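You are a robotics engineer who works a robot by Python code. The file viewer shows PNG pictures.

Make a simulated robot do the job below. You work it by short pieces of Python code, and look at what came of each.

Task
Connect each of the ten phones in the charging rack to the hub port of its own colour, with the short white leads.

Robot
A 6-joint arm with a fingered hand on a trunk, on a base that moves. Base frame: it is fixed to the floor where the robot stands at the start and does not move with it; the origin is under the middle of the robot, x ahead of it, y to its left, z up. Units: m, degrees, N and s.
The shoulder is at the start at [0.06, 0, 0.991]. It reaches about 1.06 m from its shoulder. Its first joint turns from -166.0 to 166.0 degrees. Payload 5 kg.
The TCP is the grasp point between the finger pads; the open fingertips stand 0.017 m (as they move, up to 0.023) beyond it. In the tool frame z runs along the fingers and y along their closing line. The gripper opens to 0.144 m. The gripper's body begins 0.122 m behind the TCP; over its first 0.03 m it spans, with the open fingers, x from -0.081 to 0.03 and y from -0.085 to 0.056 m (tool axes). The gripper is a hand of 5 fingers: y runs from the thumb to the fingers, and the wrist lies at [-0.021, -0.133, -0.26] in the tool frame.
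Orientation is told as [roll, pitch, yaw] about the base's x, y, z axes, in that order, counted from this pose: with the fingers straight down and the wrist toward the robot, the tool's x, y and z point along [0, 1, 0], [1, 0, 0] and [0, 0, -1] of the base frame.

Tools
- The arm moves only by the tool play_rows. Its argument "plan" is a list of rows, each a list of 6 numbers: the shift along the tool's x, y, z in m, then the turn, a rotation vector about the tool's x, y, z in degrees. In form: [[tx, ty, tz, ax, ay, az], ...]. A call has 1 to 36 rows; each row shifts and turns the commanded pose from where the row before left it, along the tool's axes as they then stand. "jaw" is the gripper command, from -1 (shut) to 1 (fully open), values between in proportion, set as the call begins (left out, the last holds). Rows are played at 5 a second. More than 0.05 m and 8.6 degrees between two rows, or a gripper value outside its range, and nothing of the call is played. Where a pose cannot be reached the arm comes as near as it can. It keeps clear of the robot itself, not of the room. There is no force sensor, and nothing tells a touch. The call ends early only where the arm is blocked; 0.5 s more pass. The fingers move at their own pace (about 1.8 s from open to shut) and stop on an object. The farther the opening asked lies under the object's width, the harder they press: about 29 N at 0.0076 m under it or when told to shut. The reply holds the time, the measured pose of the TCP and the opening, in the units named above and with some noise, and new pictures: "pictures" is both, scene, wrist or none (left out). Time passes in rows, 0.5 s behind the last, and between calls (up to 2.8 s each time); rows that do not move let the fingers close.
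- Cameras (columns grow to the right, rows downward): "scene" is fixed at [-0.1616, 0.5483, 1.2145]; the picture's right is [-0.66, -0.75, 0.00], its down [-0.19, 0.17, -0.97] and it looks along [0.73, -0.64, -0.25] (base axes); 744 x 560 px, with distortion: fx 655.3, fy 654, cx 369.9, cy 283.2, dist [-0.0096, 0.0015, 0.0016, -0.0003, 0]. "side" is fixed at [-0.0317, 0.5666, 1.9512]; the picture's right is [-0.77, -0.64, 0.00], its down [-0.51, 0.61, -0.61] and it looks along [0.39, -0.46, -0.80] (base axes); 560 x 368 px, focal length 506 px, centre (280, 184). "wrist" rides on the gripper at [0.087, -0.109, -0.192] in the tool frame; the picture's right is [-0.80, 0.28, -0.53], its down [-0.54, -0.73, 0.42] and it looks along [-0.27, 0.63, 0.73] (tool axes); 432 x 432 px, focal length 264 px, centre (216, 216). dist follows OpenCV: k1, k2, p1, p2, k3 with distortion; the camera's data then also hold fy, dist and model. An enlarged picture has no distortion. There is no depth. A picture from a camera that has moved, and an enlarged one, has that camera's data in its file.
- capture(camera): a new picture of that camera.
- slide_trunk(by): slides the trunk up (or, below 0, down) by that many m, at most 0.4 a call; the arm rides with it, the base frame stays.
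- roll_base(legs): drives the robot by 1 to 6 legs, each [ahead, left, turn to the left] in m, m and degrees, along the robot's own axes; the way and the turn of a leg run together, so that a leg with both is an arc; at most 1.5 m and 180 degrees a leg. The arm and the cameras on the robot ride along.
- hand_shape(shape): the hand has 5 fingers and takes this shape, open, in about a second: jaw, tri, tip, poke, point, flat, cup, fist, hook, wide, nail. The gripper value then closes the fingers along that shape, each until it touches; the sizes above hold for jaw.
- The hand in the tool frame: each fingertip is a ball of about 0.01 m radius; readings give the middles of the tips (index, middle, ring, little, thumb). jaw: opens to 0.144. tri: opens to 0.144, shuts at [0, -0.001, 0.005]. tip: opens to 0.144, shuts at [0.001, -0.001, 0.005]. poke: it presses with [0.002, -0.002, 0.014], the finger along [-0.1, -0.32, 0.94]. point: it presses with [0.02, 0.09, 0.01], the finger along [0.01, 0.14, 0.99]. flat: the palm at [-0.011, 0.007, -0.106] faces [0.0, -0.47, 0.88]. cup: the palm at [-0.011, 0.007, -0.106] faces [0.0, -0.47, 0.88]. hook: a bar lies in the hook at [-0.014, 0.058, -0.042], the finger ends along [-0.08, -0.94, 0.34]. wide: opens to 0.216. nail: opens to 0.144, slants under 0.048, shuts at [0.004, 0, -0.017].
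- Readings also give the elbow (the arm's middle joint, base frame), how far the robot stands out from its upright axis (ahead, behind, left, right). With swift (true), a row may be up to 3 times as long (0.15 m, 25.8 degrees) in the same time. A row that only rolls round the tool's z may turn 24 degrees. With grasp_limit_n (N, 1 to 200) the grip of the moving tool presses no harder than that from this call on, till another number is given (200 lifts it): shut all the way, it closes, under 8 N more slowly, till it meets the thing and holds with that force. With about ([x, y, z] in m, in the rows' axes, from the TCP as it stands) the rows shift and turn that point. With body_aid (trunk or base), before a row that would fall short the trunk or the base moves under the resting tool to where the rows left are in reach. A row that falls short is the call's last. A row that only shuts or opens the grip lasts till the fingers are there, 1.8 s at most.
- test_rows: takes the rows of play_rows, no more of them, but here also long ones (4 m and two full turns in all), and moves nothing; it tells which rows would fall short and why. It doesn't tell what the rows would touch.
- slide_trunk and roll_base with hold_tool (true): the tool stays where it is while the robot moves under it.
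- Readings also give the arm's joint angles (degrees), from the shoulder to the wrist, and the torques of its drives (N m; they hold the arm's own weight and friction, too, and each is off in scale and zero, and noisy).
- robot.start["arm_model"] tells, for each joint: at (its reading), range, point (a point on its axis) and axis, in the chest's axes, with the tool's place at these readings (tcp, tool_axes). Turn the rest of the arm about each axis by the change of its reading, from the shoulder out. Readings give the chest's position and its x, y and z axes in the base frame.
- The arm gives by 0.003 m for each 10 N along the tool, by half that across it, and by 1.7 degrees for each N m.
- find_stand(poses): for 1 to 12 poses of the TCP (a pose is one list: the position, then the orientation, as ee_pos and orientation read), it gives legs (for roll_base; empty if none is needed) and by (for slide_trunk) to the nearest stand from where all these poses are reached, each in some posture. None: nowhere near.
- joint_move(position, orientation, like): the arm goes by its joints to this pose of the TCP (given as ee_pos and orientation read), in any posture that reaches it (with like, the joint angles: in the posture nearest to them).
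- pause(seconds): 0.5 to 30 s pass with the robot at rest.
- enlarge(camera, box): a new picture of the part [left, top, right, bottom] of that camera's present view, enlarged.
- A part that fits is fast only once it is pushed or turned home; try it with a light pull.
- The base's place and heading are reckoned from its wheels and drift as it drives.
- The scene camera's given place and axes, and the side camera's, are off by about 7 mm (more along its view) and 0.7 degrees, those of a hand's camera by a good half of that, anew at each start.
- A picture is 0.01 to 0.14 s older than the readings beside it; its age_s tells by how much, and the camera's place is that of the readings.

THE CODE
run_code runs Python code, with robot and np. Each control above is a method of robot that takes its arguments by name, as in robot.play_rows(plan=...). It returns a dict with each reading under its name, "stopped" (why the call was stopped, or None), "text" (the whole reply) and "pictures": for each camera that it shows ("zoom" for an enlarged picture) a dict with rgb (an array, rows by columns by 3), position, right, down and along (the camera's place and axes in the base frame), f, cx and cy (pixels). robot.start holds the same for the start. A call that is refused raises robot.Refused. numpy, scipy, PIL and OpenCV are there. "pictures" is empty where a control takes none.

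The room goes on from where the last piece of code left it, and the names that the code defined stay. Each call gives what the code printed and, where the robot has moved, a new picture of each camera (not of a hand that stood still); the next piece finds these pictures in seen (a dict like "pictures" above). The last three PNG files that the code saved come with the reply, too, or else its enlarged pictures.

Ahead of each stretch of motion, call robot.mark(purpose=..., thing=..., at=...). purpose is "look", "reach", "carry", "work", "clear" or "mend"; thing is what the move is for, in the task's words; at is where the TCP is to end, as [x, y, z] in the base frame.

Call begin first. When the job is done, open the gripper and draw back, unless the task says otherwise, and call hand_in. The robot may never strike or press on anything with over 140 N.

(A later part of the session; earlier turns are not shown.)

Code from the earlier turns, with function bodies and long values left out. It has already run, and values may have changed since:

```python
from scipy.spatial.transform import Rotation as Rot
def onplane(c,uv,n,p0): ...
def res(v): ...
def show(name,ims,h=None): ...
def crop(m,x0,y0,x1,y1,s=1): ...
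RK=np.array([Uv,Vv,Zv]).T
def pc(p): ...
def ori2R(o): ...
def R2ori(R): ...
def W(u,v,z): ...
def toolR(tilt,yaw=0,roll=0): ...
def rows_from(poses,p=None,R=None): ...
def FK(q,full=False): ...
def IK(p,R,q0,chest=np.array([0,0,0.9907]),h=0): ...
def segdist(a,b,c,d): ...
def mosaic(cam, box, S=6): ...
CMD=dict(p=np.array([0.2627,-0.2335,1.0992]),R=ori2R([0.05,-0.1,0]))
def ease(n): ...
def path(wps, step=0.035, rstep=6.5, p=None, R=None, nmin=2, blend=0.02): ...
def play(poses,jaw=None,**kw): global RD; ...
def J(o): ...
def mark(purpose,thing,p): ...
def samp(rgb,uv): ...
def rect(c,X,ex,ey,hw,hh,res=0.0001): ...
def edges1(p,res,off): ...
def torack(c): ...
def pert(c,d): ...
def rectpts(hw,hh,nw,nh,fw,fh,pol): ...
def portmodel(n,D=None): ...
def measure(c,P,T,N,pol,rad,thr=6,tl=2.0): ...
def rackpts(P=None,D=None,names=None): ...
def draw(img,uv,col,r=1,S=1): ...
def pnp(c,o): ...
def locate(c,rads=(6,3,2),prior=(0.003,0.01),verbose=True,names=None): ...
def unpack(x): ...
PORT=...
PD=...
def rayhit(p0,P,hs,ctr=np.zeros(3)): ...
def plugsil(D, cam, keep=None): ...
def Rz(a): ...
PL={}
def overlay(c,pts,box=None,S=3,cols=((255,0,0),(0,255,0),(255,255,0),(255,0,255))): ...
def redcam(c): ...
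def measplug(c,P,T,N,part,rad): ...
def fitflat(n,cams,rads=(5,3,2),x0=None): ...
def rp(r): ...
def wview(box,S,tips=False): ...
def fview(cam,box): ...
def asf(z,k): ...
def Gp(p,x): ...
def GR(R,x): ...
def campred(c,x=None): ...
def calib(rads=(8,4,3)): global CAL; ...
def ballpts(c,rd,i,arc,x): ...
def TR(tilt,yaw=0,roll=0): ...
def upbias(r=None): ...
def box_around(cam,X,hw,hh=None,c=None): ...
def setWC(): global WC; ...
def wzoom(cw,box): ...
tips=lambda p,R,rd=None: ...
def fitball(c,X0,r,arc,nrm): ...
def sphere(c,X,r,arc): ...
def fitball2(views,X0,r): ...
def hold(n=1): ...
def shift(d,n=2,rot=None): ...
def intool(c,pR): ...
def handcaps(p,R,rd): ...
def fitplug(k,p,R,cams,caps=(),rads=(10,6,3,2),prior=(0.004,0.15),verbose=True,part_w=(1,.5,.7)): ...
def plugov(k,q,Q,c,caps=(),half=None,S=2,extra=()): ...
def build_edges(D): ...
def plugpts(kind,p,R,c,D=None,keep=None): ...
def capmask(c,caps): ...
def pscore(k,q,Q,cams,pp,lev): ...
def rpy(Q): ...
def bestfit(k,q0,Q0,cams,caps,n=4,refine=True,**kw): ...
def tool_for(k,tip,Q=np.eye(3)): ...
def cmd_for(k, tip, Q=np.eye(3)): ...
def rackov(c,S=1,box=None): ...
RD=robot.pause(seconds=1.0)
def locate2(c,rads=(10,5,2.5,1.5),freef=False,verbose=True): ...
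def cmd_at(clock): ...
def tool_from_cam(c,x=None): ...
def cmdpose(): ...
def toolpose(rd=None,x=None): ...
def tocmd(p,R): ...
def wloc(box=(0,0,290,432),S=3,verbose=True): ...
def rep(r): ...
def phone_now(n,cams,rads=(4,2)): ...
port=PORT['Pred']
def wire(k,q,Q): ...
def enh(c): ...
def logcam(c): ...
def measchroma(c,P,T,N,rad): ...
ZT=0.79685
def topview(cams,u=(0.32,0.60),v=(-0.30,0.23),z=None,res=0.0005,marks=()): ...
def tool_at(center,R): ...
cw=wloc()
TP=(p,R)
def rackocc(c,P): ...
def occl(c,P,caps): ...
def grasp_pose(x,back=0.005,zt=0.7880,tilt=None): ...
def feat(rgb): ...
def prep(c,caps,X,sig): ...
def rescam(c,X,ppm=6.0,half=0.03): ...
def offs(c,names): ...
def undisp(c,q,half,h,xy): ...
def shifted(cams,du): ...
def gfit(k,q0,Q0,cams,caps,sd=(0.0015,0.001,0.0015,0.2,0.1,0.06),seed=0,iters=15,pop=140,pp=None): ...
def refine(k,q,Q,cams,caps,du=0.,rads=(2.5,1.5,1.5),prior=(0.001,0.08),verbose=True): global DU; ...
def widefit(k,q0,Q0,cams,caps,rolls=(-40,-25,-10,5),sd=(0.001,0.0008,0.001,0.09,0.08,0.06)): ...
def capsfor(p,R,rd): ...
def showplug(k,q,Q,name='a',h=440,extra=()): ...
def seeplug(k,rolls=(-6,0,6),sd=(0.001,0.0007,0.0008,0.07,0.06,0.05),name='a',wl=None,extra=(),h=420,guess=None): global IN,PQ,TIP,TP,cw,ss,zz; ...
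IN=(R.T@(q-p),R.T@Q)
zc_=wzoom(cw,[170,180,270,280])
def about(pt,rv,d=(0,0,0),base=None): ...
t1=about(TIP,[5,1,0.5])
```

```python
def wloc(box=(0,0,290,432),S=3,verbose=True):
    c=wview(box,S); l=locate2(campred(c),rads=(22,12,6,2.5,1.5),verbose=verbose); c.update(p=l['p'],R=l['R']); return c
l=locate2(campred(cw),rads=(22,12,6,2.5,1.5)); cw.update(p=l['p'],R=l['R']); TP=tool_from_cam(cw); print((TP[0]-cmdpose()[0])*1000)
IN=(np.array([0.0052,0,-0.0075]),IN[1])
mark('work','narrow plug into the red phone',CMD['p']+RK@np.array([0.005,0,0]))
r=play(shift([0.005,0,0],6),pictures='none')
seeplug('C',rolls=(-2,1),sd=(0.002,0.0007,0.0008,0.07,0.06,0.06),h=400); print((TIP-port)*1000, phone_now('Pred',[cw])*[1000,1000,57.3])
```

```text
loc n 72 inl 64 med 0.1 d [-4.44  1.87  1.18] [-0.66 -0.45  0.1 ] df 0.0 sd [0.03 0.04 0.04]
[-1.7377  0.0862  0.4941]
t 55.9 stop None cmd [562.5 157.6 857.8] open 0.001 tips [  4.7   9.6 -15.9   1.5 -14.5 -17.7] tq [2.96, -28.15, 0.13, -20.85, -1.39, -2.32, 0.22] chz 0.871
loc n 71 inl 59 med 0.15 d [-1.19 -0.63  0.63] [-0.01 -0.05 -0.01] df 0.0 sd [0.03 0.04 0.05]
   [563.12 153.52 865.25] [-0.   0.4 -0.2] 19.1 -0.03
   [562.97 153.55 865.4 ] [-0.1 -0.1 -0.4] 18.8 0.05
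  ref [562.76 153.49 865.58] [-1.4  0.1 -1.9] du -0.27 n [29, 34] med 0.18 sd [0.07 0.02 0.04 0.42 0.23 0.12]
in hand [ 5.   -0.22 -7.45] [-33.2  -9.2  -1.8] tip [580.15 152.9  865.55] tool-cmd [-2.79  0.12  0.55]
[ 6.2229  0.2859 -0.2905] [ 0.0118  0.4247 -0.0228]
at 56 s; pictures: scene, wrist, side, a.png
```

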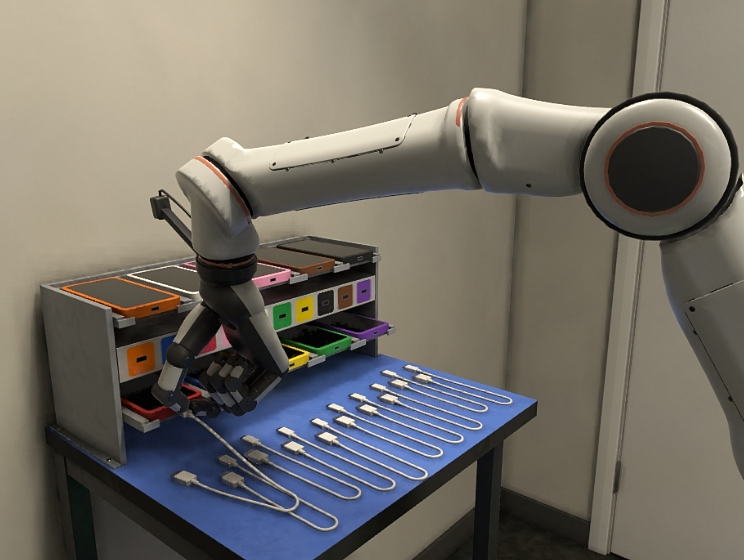

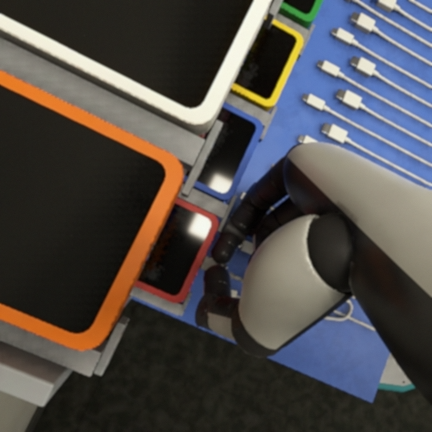

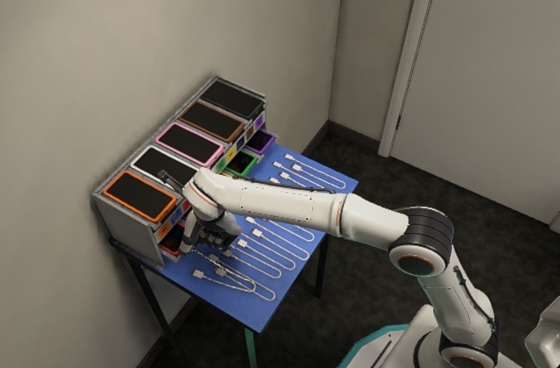

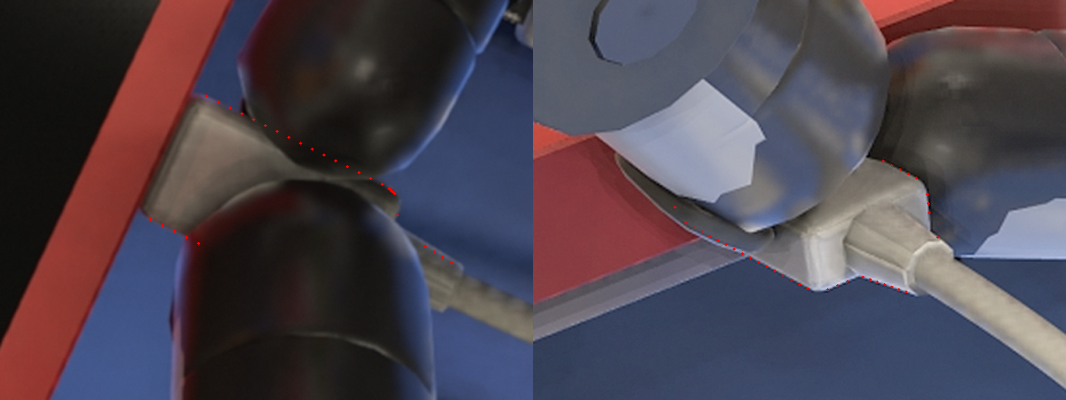

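```python
def seated(k,n,guess_depth=None,name=None,verbose=True):
    # depth of a plug in its port from the scene camera (plug taken as lying on the port's axis)
    P0=PORT[n]; q=P0-[PD[k]['l'],0,0]; c=fview('scene',box_around('scene',q,30)); p,R=cmdpose(); caps=capsfor(p,R,RD)
    pp=[prep(c,caps,q,(0.25,))]; best=None
    us=np.arange(-0.011,0.0021,0.00025); sc=[]
    for du in us:
        sc.append(max(pscore(k,q+[du,dv,dz],np.eye(3),[c],pp,0) for dv in (-.0003,0,.0003) for dz in (-.0003,0,.0003)))
    i=int(np.argmax(sc)); 
    if verbose: print('gap to face (mm)',round(-us[i]*1000,2),'score',round(sc[i],1))
    if name: show(name,[plugov(k,q+[us[i],0,0],np.eye(3),enh(c),caps[:1],S=2,half=220)],400)
    return -us[i]
seated('C','Pred')
r=play(shift([0.001,0,0],2),pictures='none'); seated('C','Pred')
r=play(shift([-0.0058,0,0],4),pictures='none'); seated('C','Pred')
seeplug('C',rolls=(0,),sd=(0.002,0.0007,0.0008,0.07,0.06,0.06),h=400); print((TIP-port)*1000, phone_now('Pred',[cw])*[1000,1000,57.3])
```

```text
gap to face (mm) -1.0 score -3.7
t 56.5 stop None cmd [563.5 157.6 857.8] open 0.001 tips [  4.7   9.6 -15.9   1.5 -14.5 -17.7] tq [3.51, -28.4, 0.2, -21.69, -1.58, -2.95, 0.41] chz 0.871
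gap to face (mm) -1.0 score -2.2
t 57.7 stop None cmd [557.6 157.6 857.8] open 0.0007 tips [  4.7   9.6 -15.9   3.2 -13.5 -17.1] tq [1.65, -28.71, 0.9, -18.88, -1.07, -0.56, -0.01] chz 0.8702
gap to face (mm) 0.25 score 17.7
loc n 64 inl 60 med 0.09 d [-0.83 -0.84  1.37] [ 0.23 -0.13  0.08] df 0.0 sd [0.04 0.04 0.05]
   [562.09 152.86 865.8 ] [ 0.2 -0.1 -0.9] 19.9 -0.41
  ref [561.43 152.98 866.16] [-1.1  0.4 -2.8] du -0.53 n [29, 35] med 0.27 sd [0.09 0.03 0.05 0.49 0.27 0.19]
in hand [ 4.55 -0.22 -6.95] [-32.7  -9.4  -3. ] tip [578.81 152.12 866.04] tool-cmd [ 1.02 -0.68  1.62]
[ 4.8814 -0.4962  0.2014] [-0.8844 -0.0546  0.0379]
at 58 s; pictures: scene, wrist, side, a.png
```

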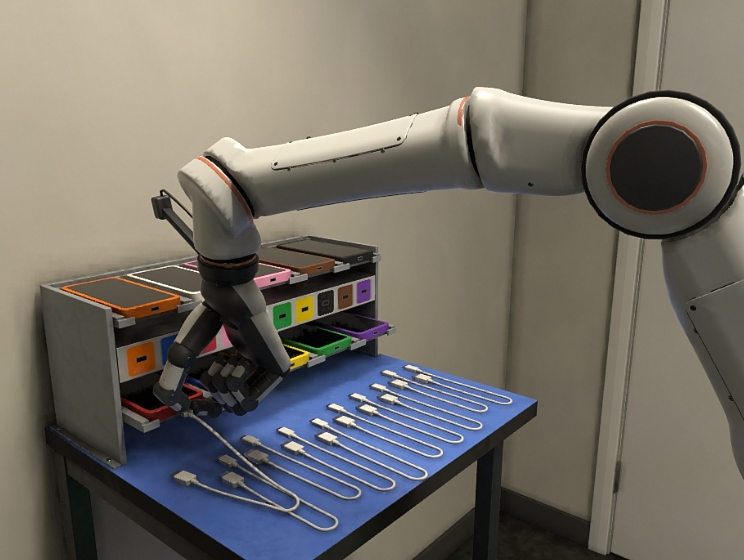

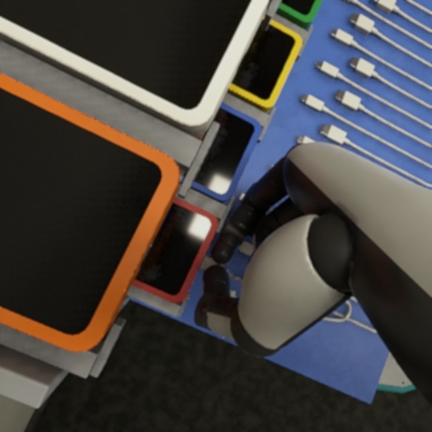

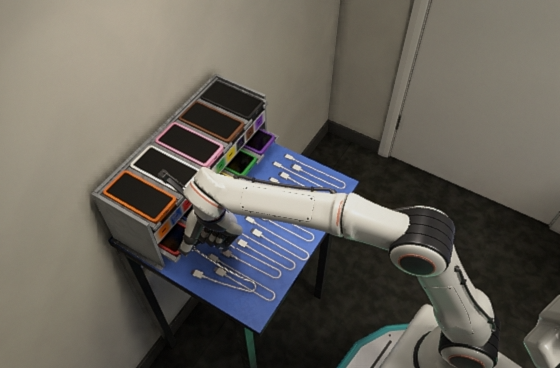

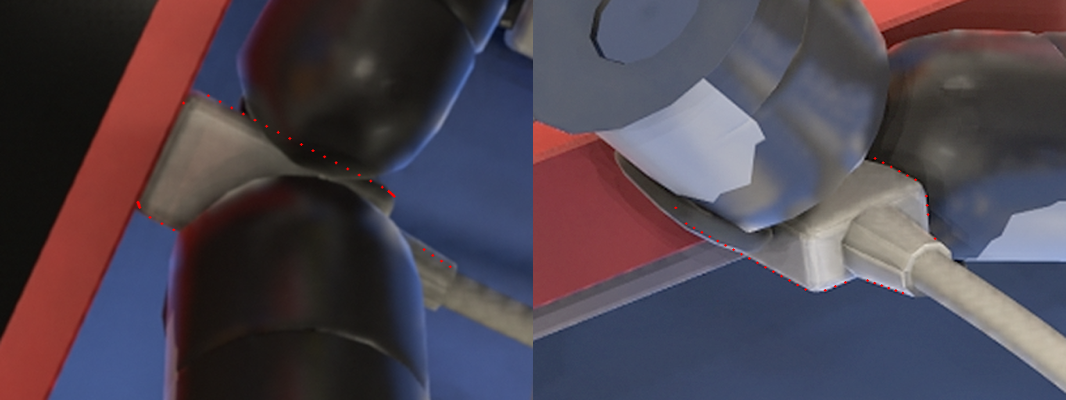

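```python
TILT=22
def flatpose(n,cams=None):
    c=fview('scene',box_around('scene',np.r_[PL[n][:2],0.8],30)); return c
PL['C2']=np.array([0.5412712,0.0699611,np.radians(2.0)])
p,R=cmdpose()
a=tocmd(p+[-0.016,0.001,0.004],R)
g,Rg=grasp_pose(PL['C2']); b=tocmd(np.array([0.522,0.13,0.868]),Rot.from_rotvec(Rot.from_matrix(Rg@R.T).as_rotvec()*0.4).as_matrix()@R); c=tocmd(g+[-0.008,0,0.03],Rg)
mark('clear','narrow plug in the red phone',a[0])
r=play(hold(2),jaw=J(0.02),pictures='none')
r=play(path([a,tocmd(p+[-0.026,0.001,0.03],R)],step=0.012,blend=0.008),pictures='none')
st=fview('scene',[120,370,372,560]); sd_=fview('side',[150,200,310,320])
show('a',[st,sd_],560); seated('C','Pred',name='b')
```

```text
t 59.5 stop None cmd [557.6 157.6 857.8] open 0.02 tips [  3.4  20.  -15.1   2.8 -21.5 -18.1] tq [0.57, -27.77, 0.49, -18.27, -0.88, -0.58, -0.02] chz 0.8702
t 60.7 stop None cmd [531.6 158.6 887.8] open 0.02 tips [  3.4  20.  -15.1   2.8 -21.5 -18.1] tq [1.12, -26.14, 0.51, -18.49, -0.97, -0.57, 0.07] chz 0.8702
gap to face (mm) 1.25 score 34.7
at 61 s; pictures: scene, wrist, side, a.png, b.png
```

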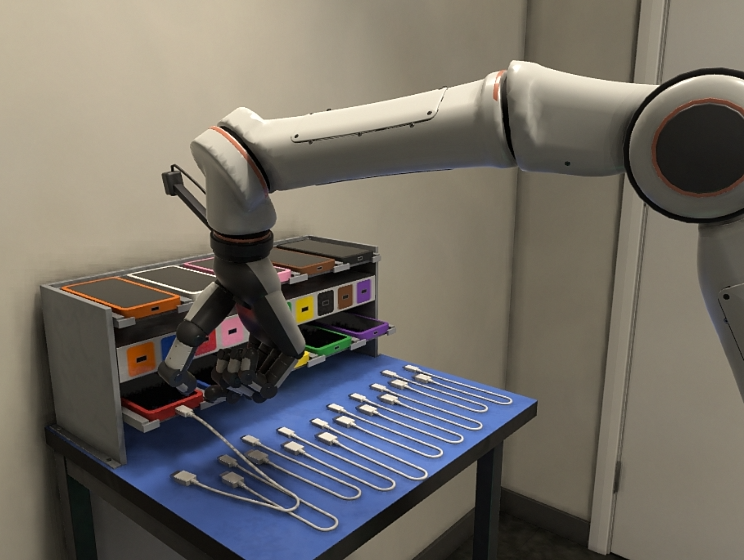

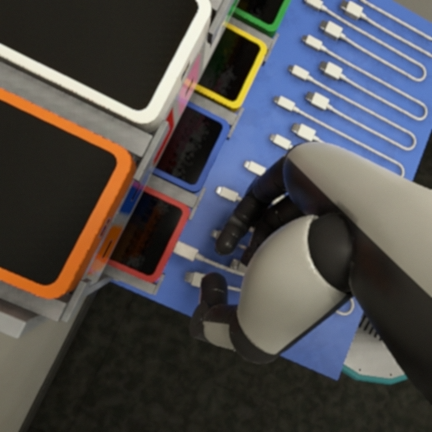

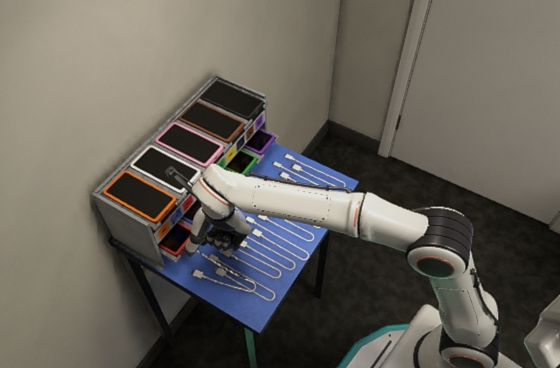

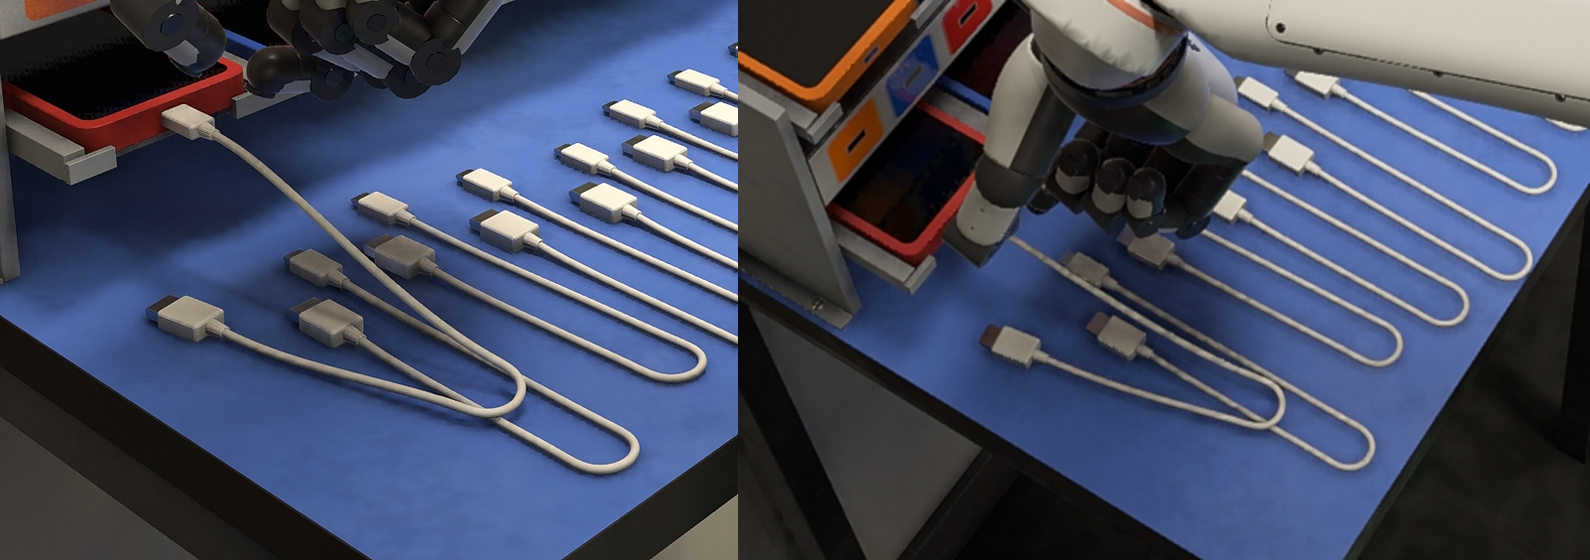

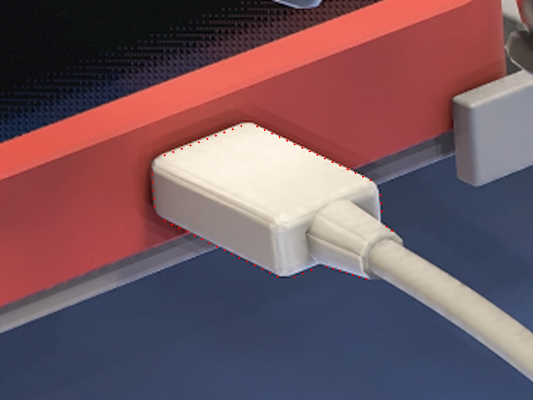

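```python
def slerpR(Ra,Rb,t): return Rot.from_rotvec(Rot.from_matrix(Rb@Ra.T).as_rotvec()*t).as_matrix()@Ra
def fit_table(n,guess=None,rolls=(-10,0,10),name=None,sd=(0.0015,0.0015,0.0006,0.08,0.05,0.08)):
    k=n[0]; x=PL[n] if guess is None else guess; q=np.r_[x[:2],ZT+PD[k]['h']]
    a=fview('side',box_around('side',q,30)); b=fview('scene',box_around('scene',q,34))
    return a,b
g,Rg=grasp_pose(PL['C2'],back=0.005); p,R=cmdpose()
w1=tocmd(np.array([0.525,0.085,0.872]),slerpR(R,Rg,0.6)); w2=tocmd(g+[-0.006,0,0.028],Rg); w3_=tocmd(g+[0,0,0.008],Rg); w4_=tocmd(g,Rg)
mark('reach','narrow plug of a white lead',w4_[0])
r=play(path([w1,w2,w3_],step=0.02,rstep=5,blend=0.012)+path([w4_],p=w3_[0],R=w3_[1],nmin=3),pictures='none')
cw=wloc(); TP=tool_from_cam(cw); print((TP[0]-cmdpose()[0])*1000)
q=np.r_[PL['C2'][:2],ZT+PD['C']['h']]; Q=Rz(PL['C2'][2]); DU=0
zz=wzoom(cw,box_around('wrist',q,40)); ss=fview('scene',box_around('scene',q+[0,0.015,0],50))
show('a',[overlay(zz,[plugpts('C',q,Q,zz)[0]],[0,0,432,432],1),overlay(enh(ss),[plugpts('C',q,Q,ss)[0]],[0,0,744,564],1)],480)
```

```text
t 63.4 stop None cmd [539.1  69.4 788. ] open 0.0197 tips [  3.3  20.1 -15.8   2.8 -21.5 -18.1] tq [1.25, -23.74, 0.31, -14.03, -1.57, 0.11, -0.1] chz 0.871
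loc n 273 inl 217 med 0.22 d [0.07 0.83 0.66] [-0.   -0.2   0.03] df -0.0 sd [0.06 0.03 0.05]
[-0.0832  0.2269  3.87  ]
at 64 s; pictures: scene, wrist, side, a.png
```

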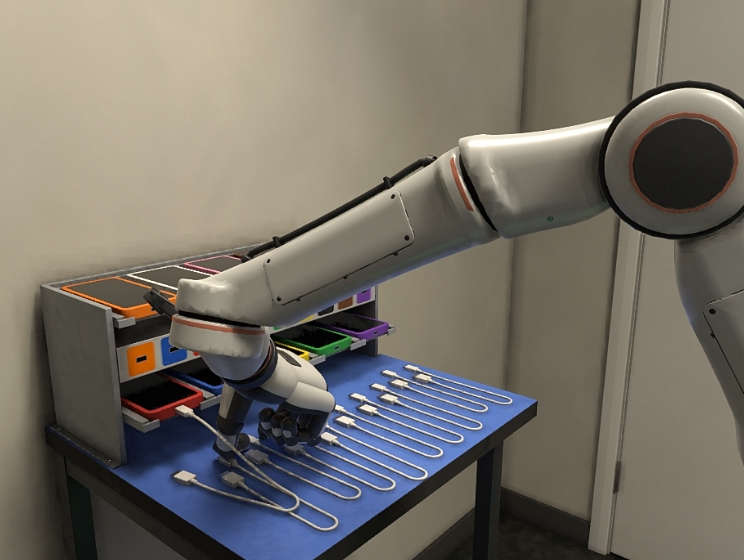

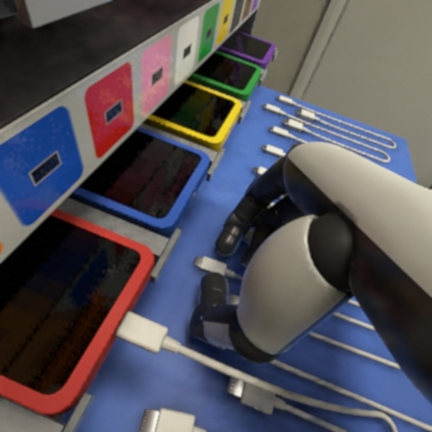

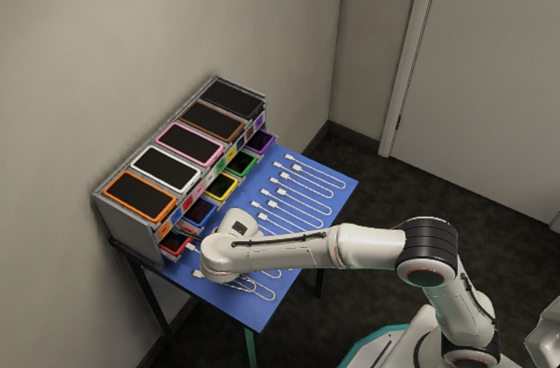

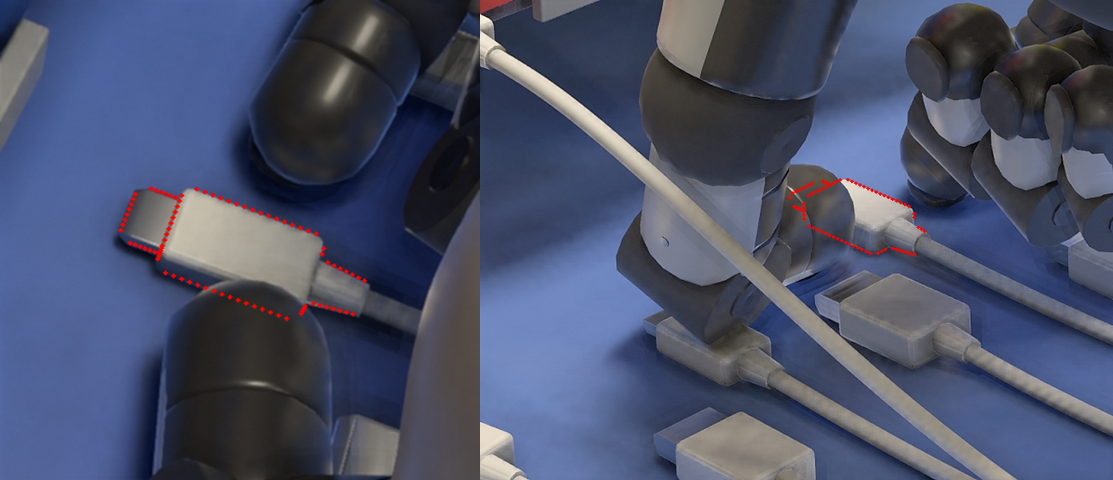

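```python
r=play(hold(4),jaw=-1,grasp_limit_n=10,pictures='none')
cw=wloc(); TP=tool_from_cam(cw); print((TP[0]-cmdpose()[0])*1000)
z0=wzoom(cw,box_around('wrist',q,32)); s0=fview('scene',box_around('scene',q,34))
up=CMD['p']+RK@np.array([-0.002,0,0.024])
mark('carry','narrow plug to the blue phone',up)
r=play(path([(CMD['p']+RK@np.array([0,0,0.008]),CMD['R']),(up,CMD['R'])],step=0.005,blend=0.003),pictures='none')
IN=(np.array([0.0060,0,-0.0065]),TR(22).T@Rot.from_euler('y',-3,degrees=True).as_matrix())
seeplug('C',rolls=(-30,-20,-10,0),sd=(0.001,0.0008,0.0012,0.09,0.08,0.06))
show('b',[z0,enh(s0)],400)
```

```text
t 65.7 stop None cmd [539.1  69.4 788. ] open 0.0054 tips [  4.9  11.6 -16.    3.3 -14.9 -17.8] tq [1.25, -23.13, 0.19, -13.67, -1.56, 0.1, -0.19] chz 0.871
loc n 271 inl 213 med 0.22 d [-1.58 -0.95  0.44] [ 0.12 -0.21  0.05] df 0.0 sd [0.07 0.03 0.04]
[0.0251 0.7634 3.9752]
t 67.2 stop None cmd [537.2  69.4 812.1] open 0.0046 tips [  5.2  11.6 -14.8   3.3 -14.9 -17.8] tq [1.47, -25.57, -0.06, -17.47, -2.36, -0.25, -0.01] chz 0.8709
loc n 318 inl 266 med 0.24 d [-0.83 -0.92  0.56] [ 0.02 -0.24  0.1 ] df 0.0 sd [0.06 0.02 0.04]
   [539.4   69.98 820.23] [ 1.6 -1.   6.1] 17.8 0.09
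   [539.65  69.85 819.96] [0.7 0.  5.5] 16.4 0.34
   [539.17  70.38 820.85] [-17.8  -2.3   6.8] 15.0 -0.1
  ref [539.73  69.72 819.83] [1.1 0.1 5.6] du 0.4 n [52, 26] med 0.21 sd [0.1  0.07 0.11 0.52 0.47 0.31]
in hand [ 5.17 -0.05 -5.29] [1.1 0.1 3.5] tip [557.04  71.4  819.79] tool-cmd [-0.27  0.16  0.9 ]
at 67 s; pictures: scene, wrist, side, a.png, b.png
```

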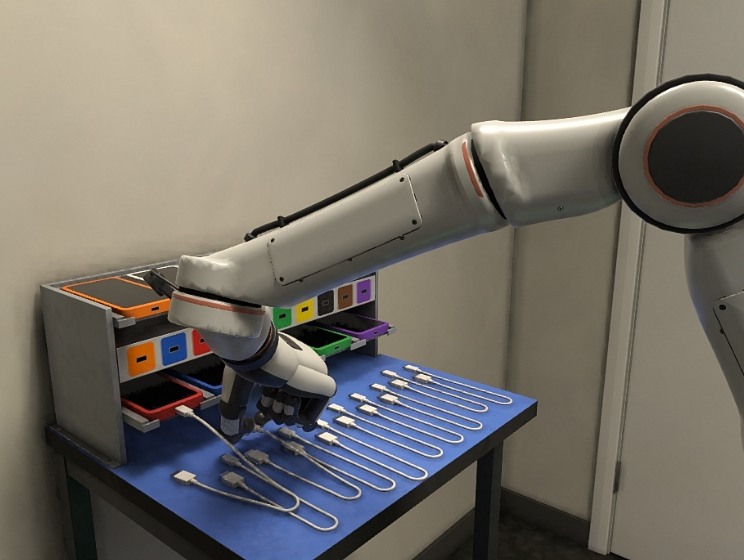

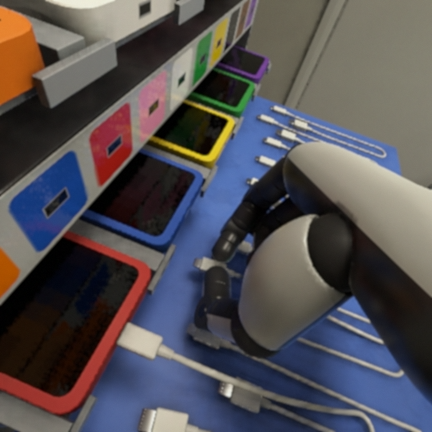

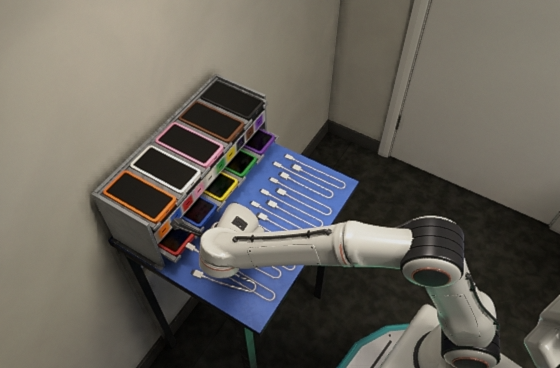

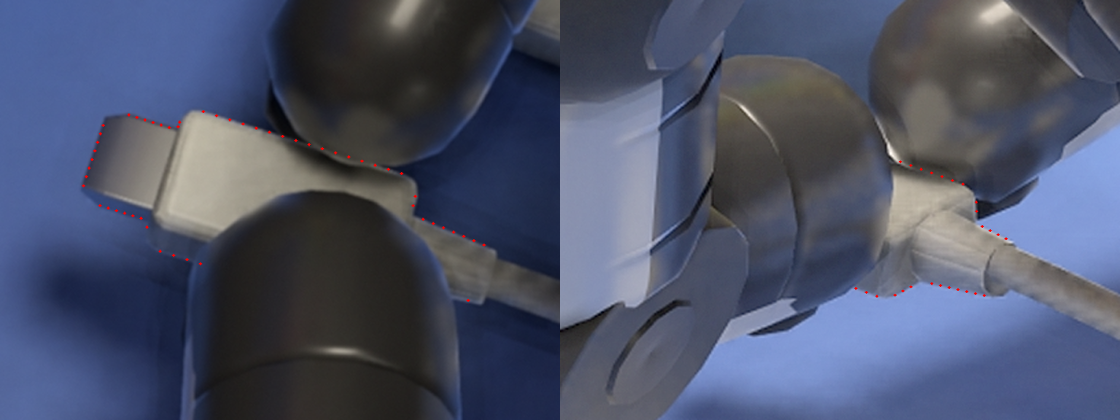

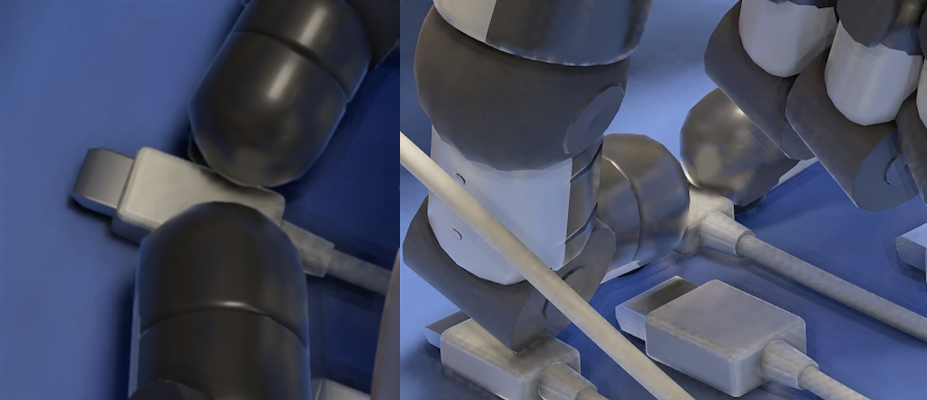

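```python
port=PORT['Pblue']
t1=cmd_for('C',port+[-0.012,0,-0.004]); t2=cmd_for('C',port+[-0.004,0,0])
mark('carry','narrow plug to the blue phone',t2[0])
r=play(path([t1,t2],step=0.012,rstep=4,blend=0.004)+[t2],jaw=-1,grasp_limit_n=15,pictures='none')
seeplug('C'); print((TIP-port)*1000, phone_now('Pblue',[cw])*[1000,1000,57.3])
```

```text
t 68.6 stop None cmd [549.6  58.2 858.3] open 0.0046 tips [  5.   12.1 -16.4   3.2 -14.6 -16.8] tq [0.36, -27.47, -0.12, -17.44, -2.68, -0.53, 0.03] chz 0.8709
loc n 352 inl 310 med 0.28 d [-0.49  0.67 -1.06] [ 0.06  0.08 -0.02] df 0.0 sd [0.03 0.02 0.04]
   [551.43  58.61 865.54] [-0.3  0.2 -2.5] 22.0 0.07
   [551.48  58.67 865.53] [-1.8  0.3 -2.5] 21.8 0.13
   [551.57  58.67 865.67] [ 0.1 -0.3 -2.4] 21.1 0.3
  ref [551.53  58.61 865.51] [-1.4  0.5 -2.8] du 0.21 n [65, 25] med 0.2 sd [0.09 0.07 0.1  0.52 0.44 0.27]
in hand [ 5.27 -0.   -5.61] [-0.4  0.4  0.7] tip [568.91  57.76 865.35] tool-cmd [-0.91  0.46  0.08]
[-4.5041 -0.5726 -0.4874] [-0.1421  0.0375  0.0433]
at 69 s; pictures: scene, wrist, side, a.png
```

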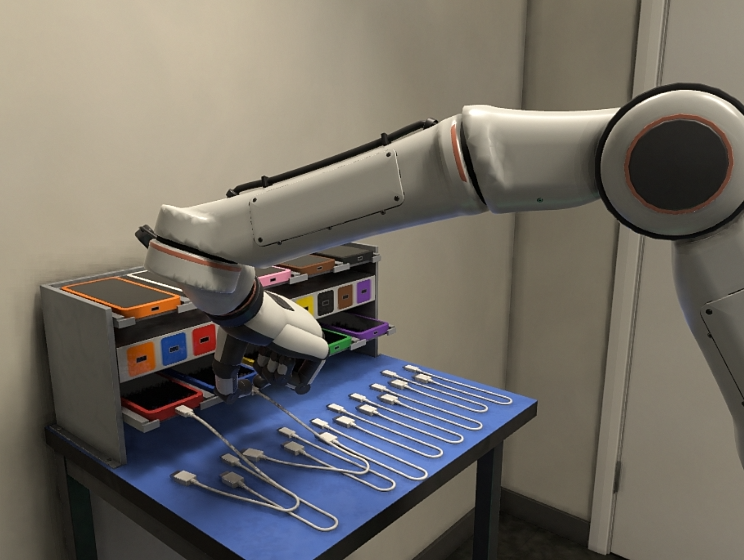

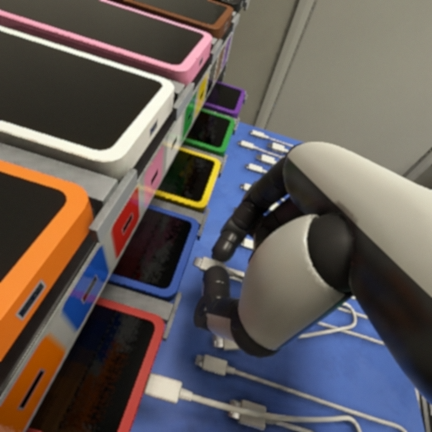

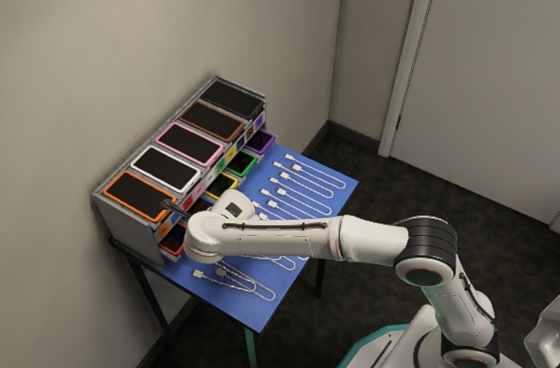

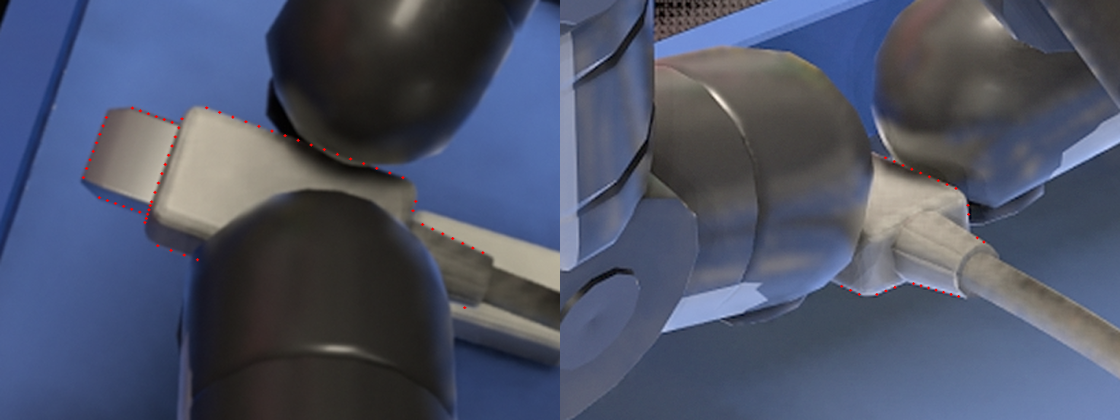

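```python
def enter(k,port,depth,pre=-0.0015,n1=3,n2=4):
    t1=cmd_for(k,port+[pre,0,0]); t2=cmd_for(k,port+[depth,0,0])
    return path([t1],nmin=n1)+path([t2],p=t1[0],R=t1[1],nmin=n2)
ps=enter('C',port,0.003); mark('work','narrow plug into the blue phone',ps[-1][0])
r=play(ps,pictures='none')
seeplug('C',rolls=(-3,3),sd=(0.0015,0.0007,0.0008,0.07,0.06,0.06),h=380); print((TIP-port)*1000, phone_now('Pblue',[cw])*[1000,1000,57.3])
```

```text
t 70.6 stop None cmd [557.2  58.  858.6] open 0.0045 tips [  5.3  12.3 -15.7   3.2 -14.6 -16.8] tq [0.78, -27.5, -0.09, -18.9, -2.84, -1.4, 0.17] chz 0.8709
loc n 359 inl 312 med 0.28 d [ 0.04 -0.16  1.86] [0.07 0.   0.14] df 0.0 sd [0.03 0.03 0.04]
   [557.72  57.96 865.7 ] [0.7 0.1 1.7] 24.1 0.42
   [557.69  58.03 865.76] [-1.2  0.1  1.9] 23.4 0.35
  ref [557.69  58.07 865.82] [-0.9  0.2  1.6] du 0.32 n [41, 28] med 0.14 sd [0.09 0.05 0.07 0.4  0.4  0.26]
in hand [ 4.33  0.   -5.21] [-1.1  0.7  2.2] tip [575.08  58.55 865.77] tool-cmd [-1.54  0.13  0.8 ]
[ 1.6732  0.2185 -0.0682] [0.429  0.0755 0.0577]
at 71 s; pictures: scene, wrist, side, a.png
```

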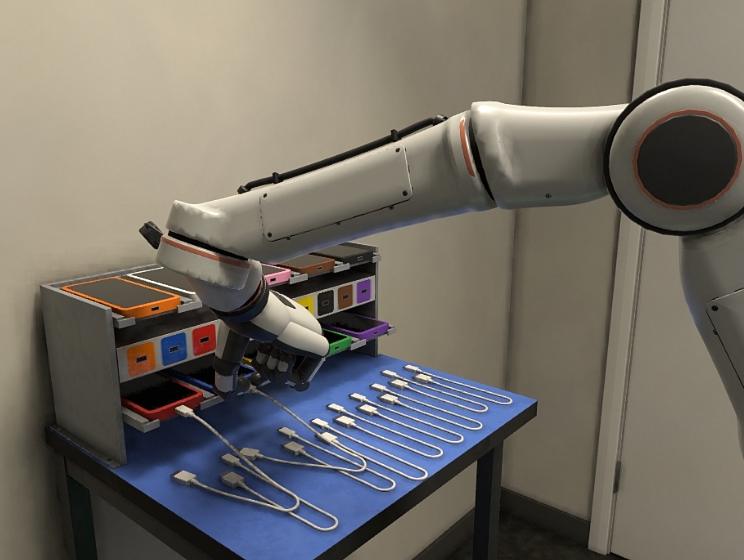

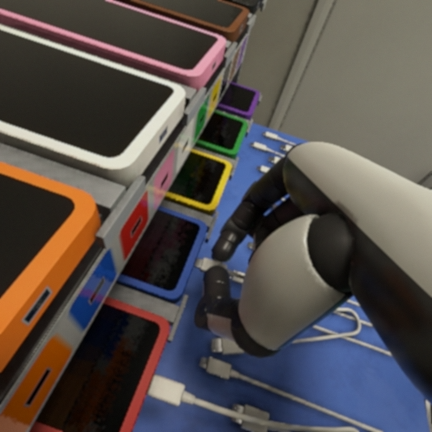

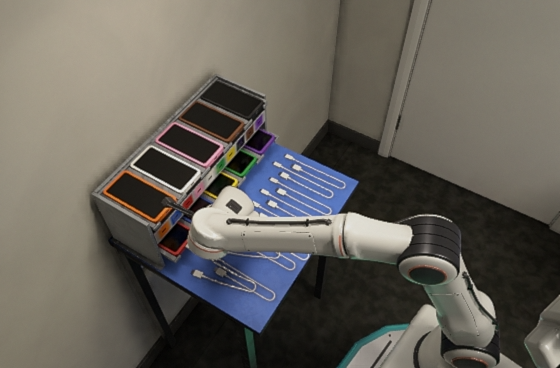

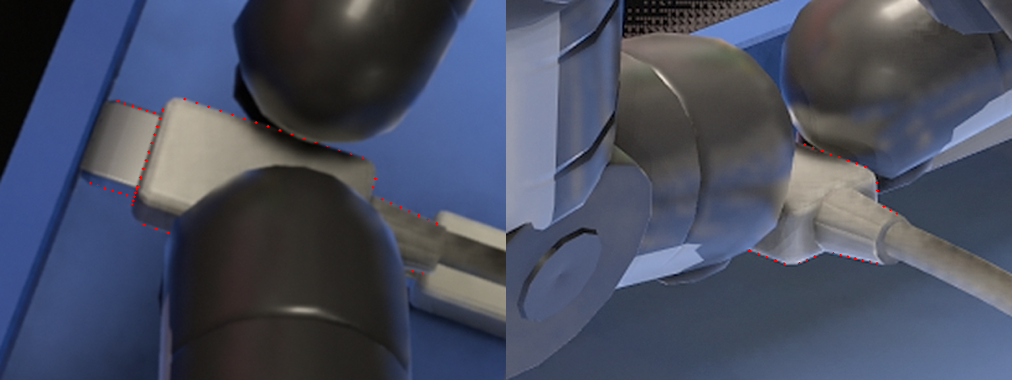

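```python
PORT['Pblue']=PORT['Pblue']+[0.0005,0,0]; port=PORT['Pblue']; PORT['Pred']=PORT['Pred']-[0.0009,0,0]
r=play(shift([0.002,0,0],3),pictures='none')
seeplug('C',rolls=(-3,3),sd=(0.002,0.0007,0.0008,0.07,0.06,0.08),h=380); print((TIP-port)*1000, phone_now('Pblue',[cw])*[1000,1000,57.3])
```

```text
t 71.6 stop None cmd [559.2  58.  858.5] open 0.0047 tips [  5.3  12.3 -15.7   1.9 -15.1 -17.4] tq [0.44, -26.69, 0.26, -19.86, -2.99, -1.75, 0.06] chz 0.8709
loc n 353 inl 309 med 0.27 d [-0.42 -0.63  0.05] [ 0.07  0.08 -0.01] df 0.0 sd [0.03 0.03 0.04]
   [558.27  57.57 865.76] [-0.3  0.5  4. ] 24.9 0.19
   [558.27  57.49 865.64] [-0.   1.1  3.8] 24.5 0.18
  ref [558.38  57.52 865.8 ] [-0.7  0.1  4.3] du 0.24 n [39, 27] med 0.17 sd [0.09 0.06 0.08 0.42 0.42 0.28]
in hand [ 4.11  0.13 -5.42] [-0.9  0.6  5.1] tip [575.73  58.84 865.79] tool-cmd [-2.57 -0.29  0.67]
[ 1.8229  0.5104 -0.0512] [-0.035   0.0809  0.0166]
at 72 s; pictures: scene, wrist, side, a.png
```

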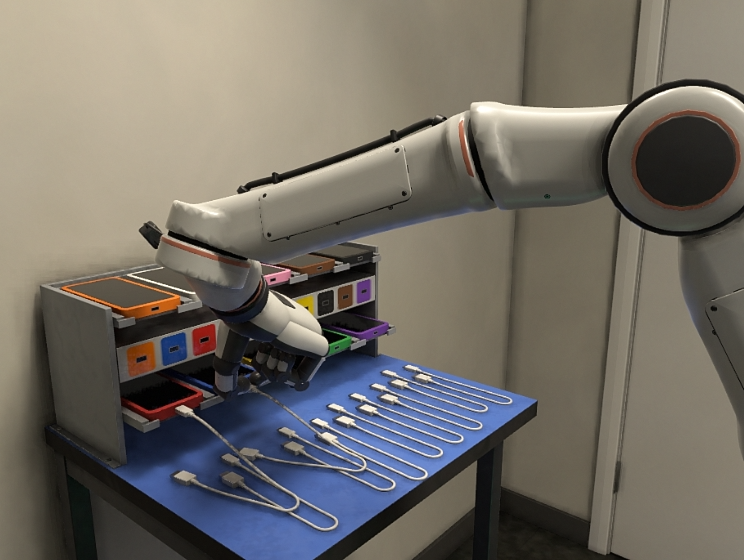

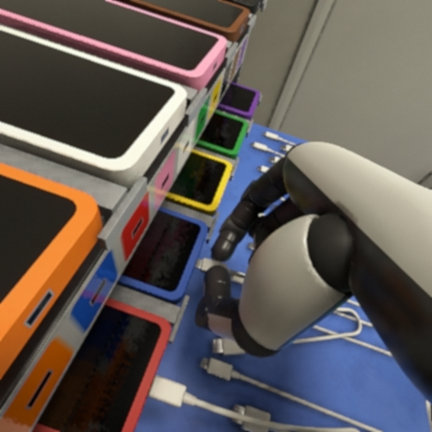

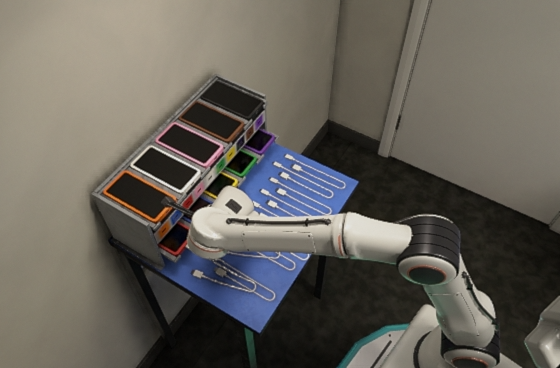

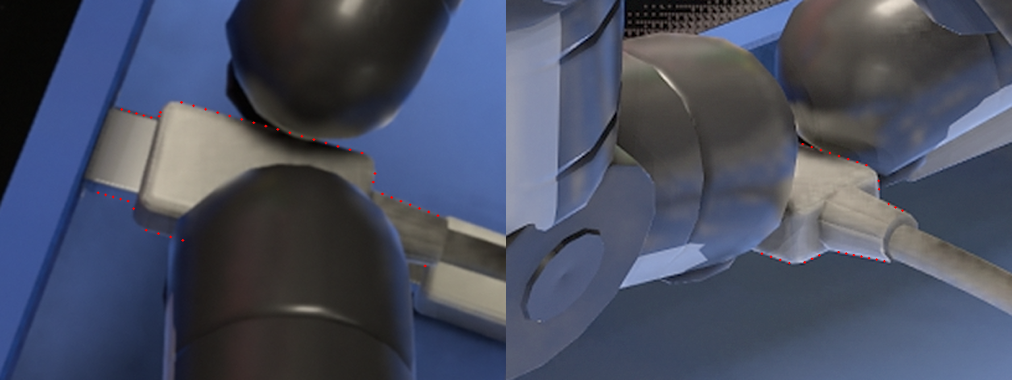

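```python
t1=about(TIP,[0.7,0,-5.5]); t2=(t1[0]+RK@np.array([0.0015,0,0]),t1[1])
r=play(path([t1],nmin=3)+path([t2],p=t1[0],R=t1[1],nmin=3),pictures='none')
seeplug('C',rolls=(-3,3),sd=(0.002,0.0007,0.0008,0.07,0.06,0.08),h=380); print((TIP-port)*1000, phone_now('Pblue',[cw])*[1000,1000,57.3])
```

```text
t 72.9 stop None cmd [560.7  59.9 858.5] open 0.0046 tips [  5.3  12.3 -15.7   2.2 -14.3 -17.7] tq [0.43, -27.23, 0.16, -19.48, -3.06, -1.77, 0.11] chz 0.8709
loc n 286 inl 232 med 0.28 d [ 0.52 -1.48  1.39] [0.05 0.05 0.1 ] df 0.0 sd [0.03 0.03 0.04]
   [558.71  59.19 865.09] [ 0.5 -1.1 -0.6] 21.1 0.26
   [558.6   59.29 865.15] [ 1.1 -1.1 -0.6] 20.7 0.29
  ref [558.77  59.21 865.19] [-0.2 -1.7 -0.2] du 0.31 n [42, 31] med 0.18 sd [0.09 0.05 0.07 0.4  0.4  0.28]
in hand [ 3.21  0.17 -5.52] [-1.  -1.   6.2] tip [576.16  59.15 865.71] tool-cmd [-2.75 -0.34  0.32]
[ 2.2495  0.8225 -0.1261] [-0.0332  0.3849 -0.0329]
at 73 s; pictures: scene, wrist, side, a.png
```

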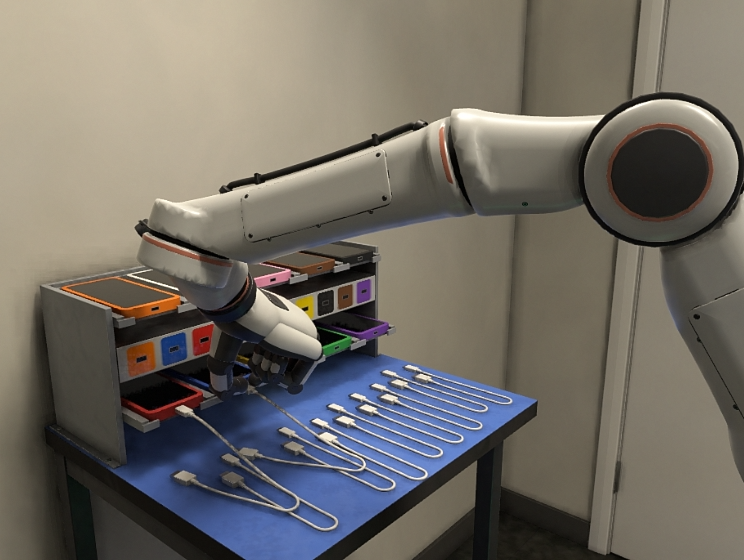

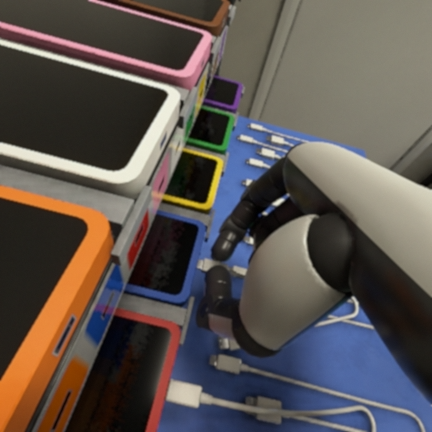

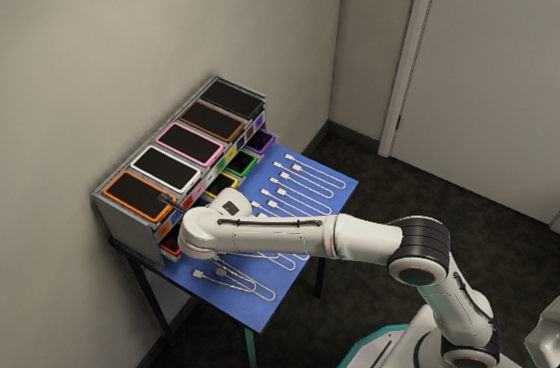

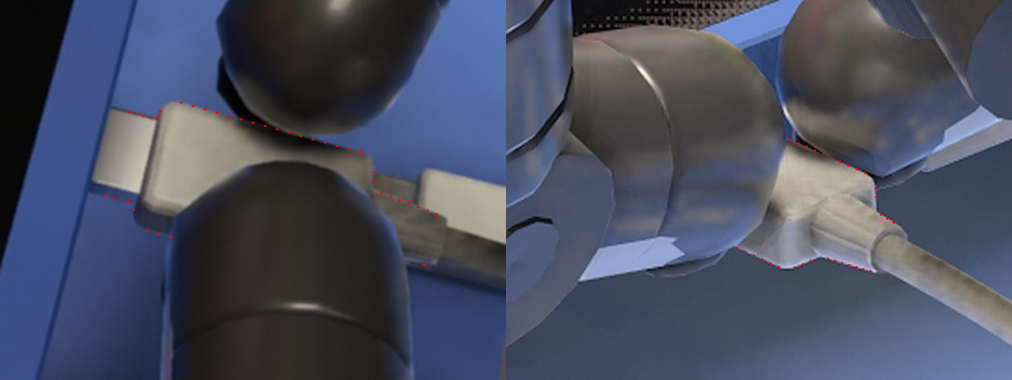

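```python
r=play(hold(2)+shift([0.002,-0.0003,0.0003],4),jaw=-1,grasp_limit_n=25,pictures='none')
seeplug('C',rolls=(-3,3),sd=(0.002,0.0007,0.0008,0.07,0.06,0.08),h=380); print((TIP-port)*1000, phone_now('Pblue',[cw])*[1000,1000,57.3])
```

```text
t 74.2 stop None cmd [562.7  59.6 858.8] open 0.0038 tips [  3.9  11.9 -14.5   1.9 -15.1 -16.7] tq [1.9, -27.91, -0.27, -19.96, -3.72, -2.5, 0.33] chz 0.8709
loc n 275 inl 230 med 0.31 d [-0.66 -0.99 -0.63] [-0.03  0.01  0.08] df 0.0 sd [0.03 0.03 0.04]
   [559.5   59.38 864.96] [ 2.2 -1.8 -2.9] 22.1 0.44
   [559.47  59.39 865.  ] [ 1.5 -1.8 -2.8] 21.6 0.43
  ref [559.43  59.47 865.16] [ 0.2 -2.2 -2.8] du 0.37 n [39, 32] med 0.16 sd [0.09 0.05 0.06 0.39 0.38 0.27]
in hand [ 2.81  0.15 -5.3 ] [-0.6 -1.6  3.7] tip [576.8   58.63 865.82] tool-cmd [-3.83  0.17  0.35]
[ 2.8854  0.3026 -0.0194] [-0.067   0.111   0.0677]
at 74 s; pictures: scene, wrist, side, a.png
```

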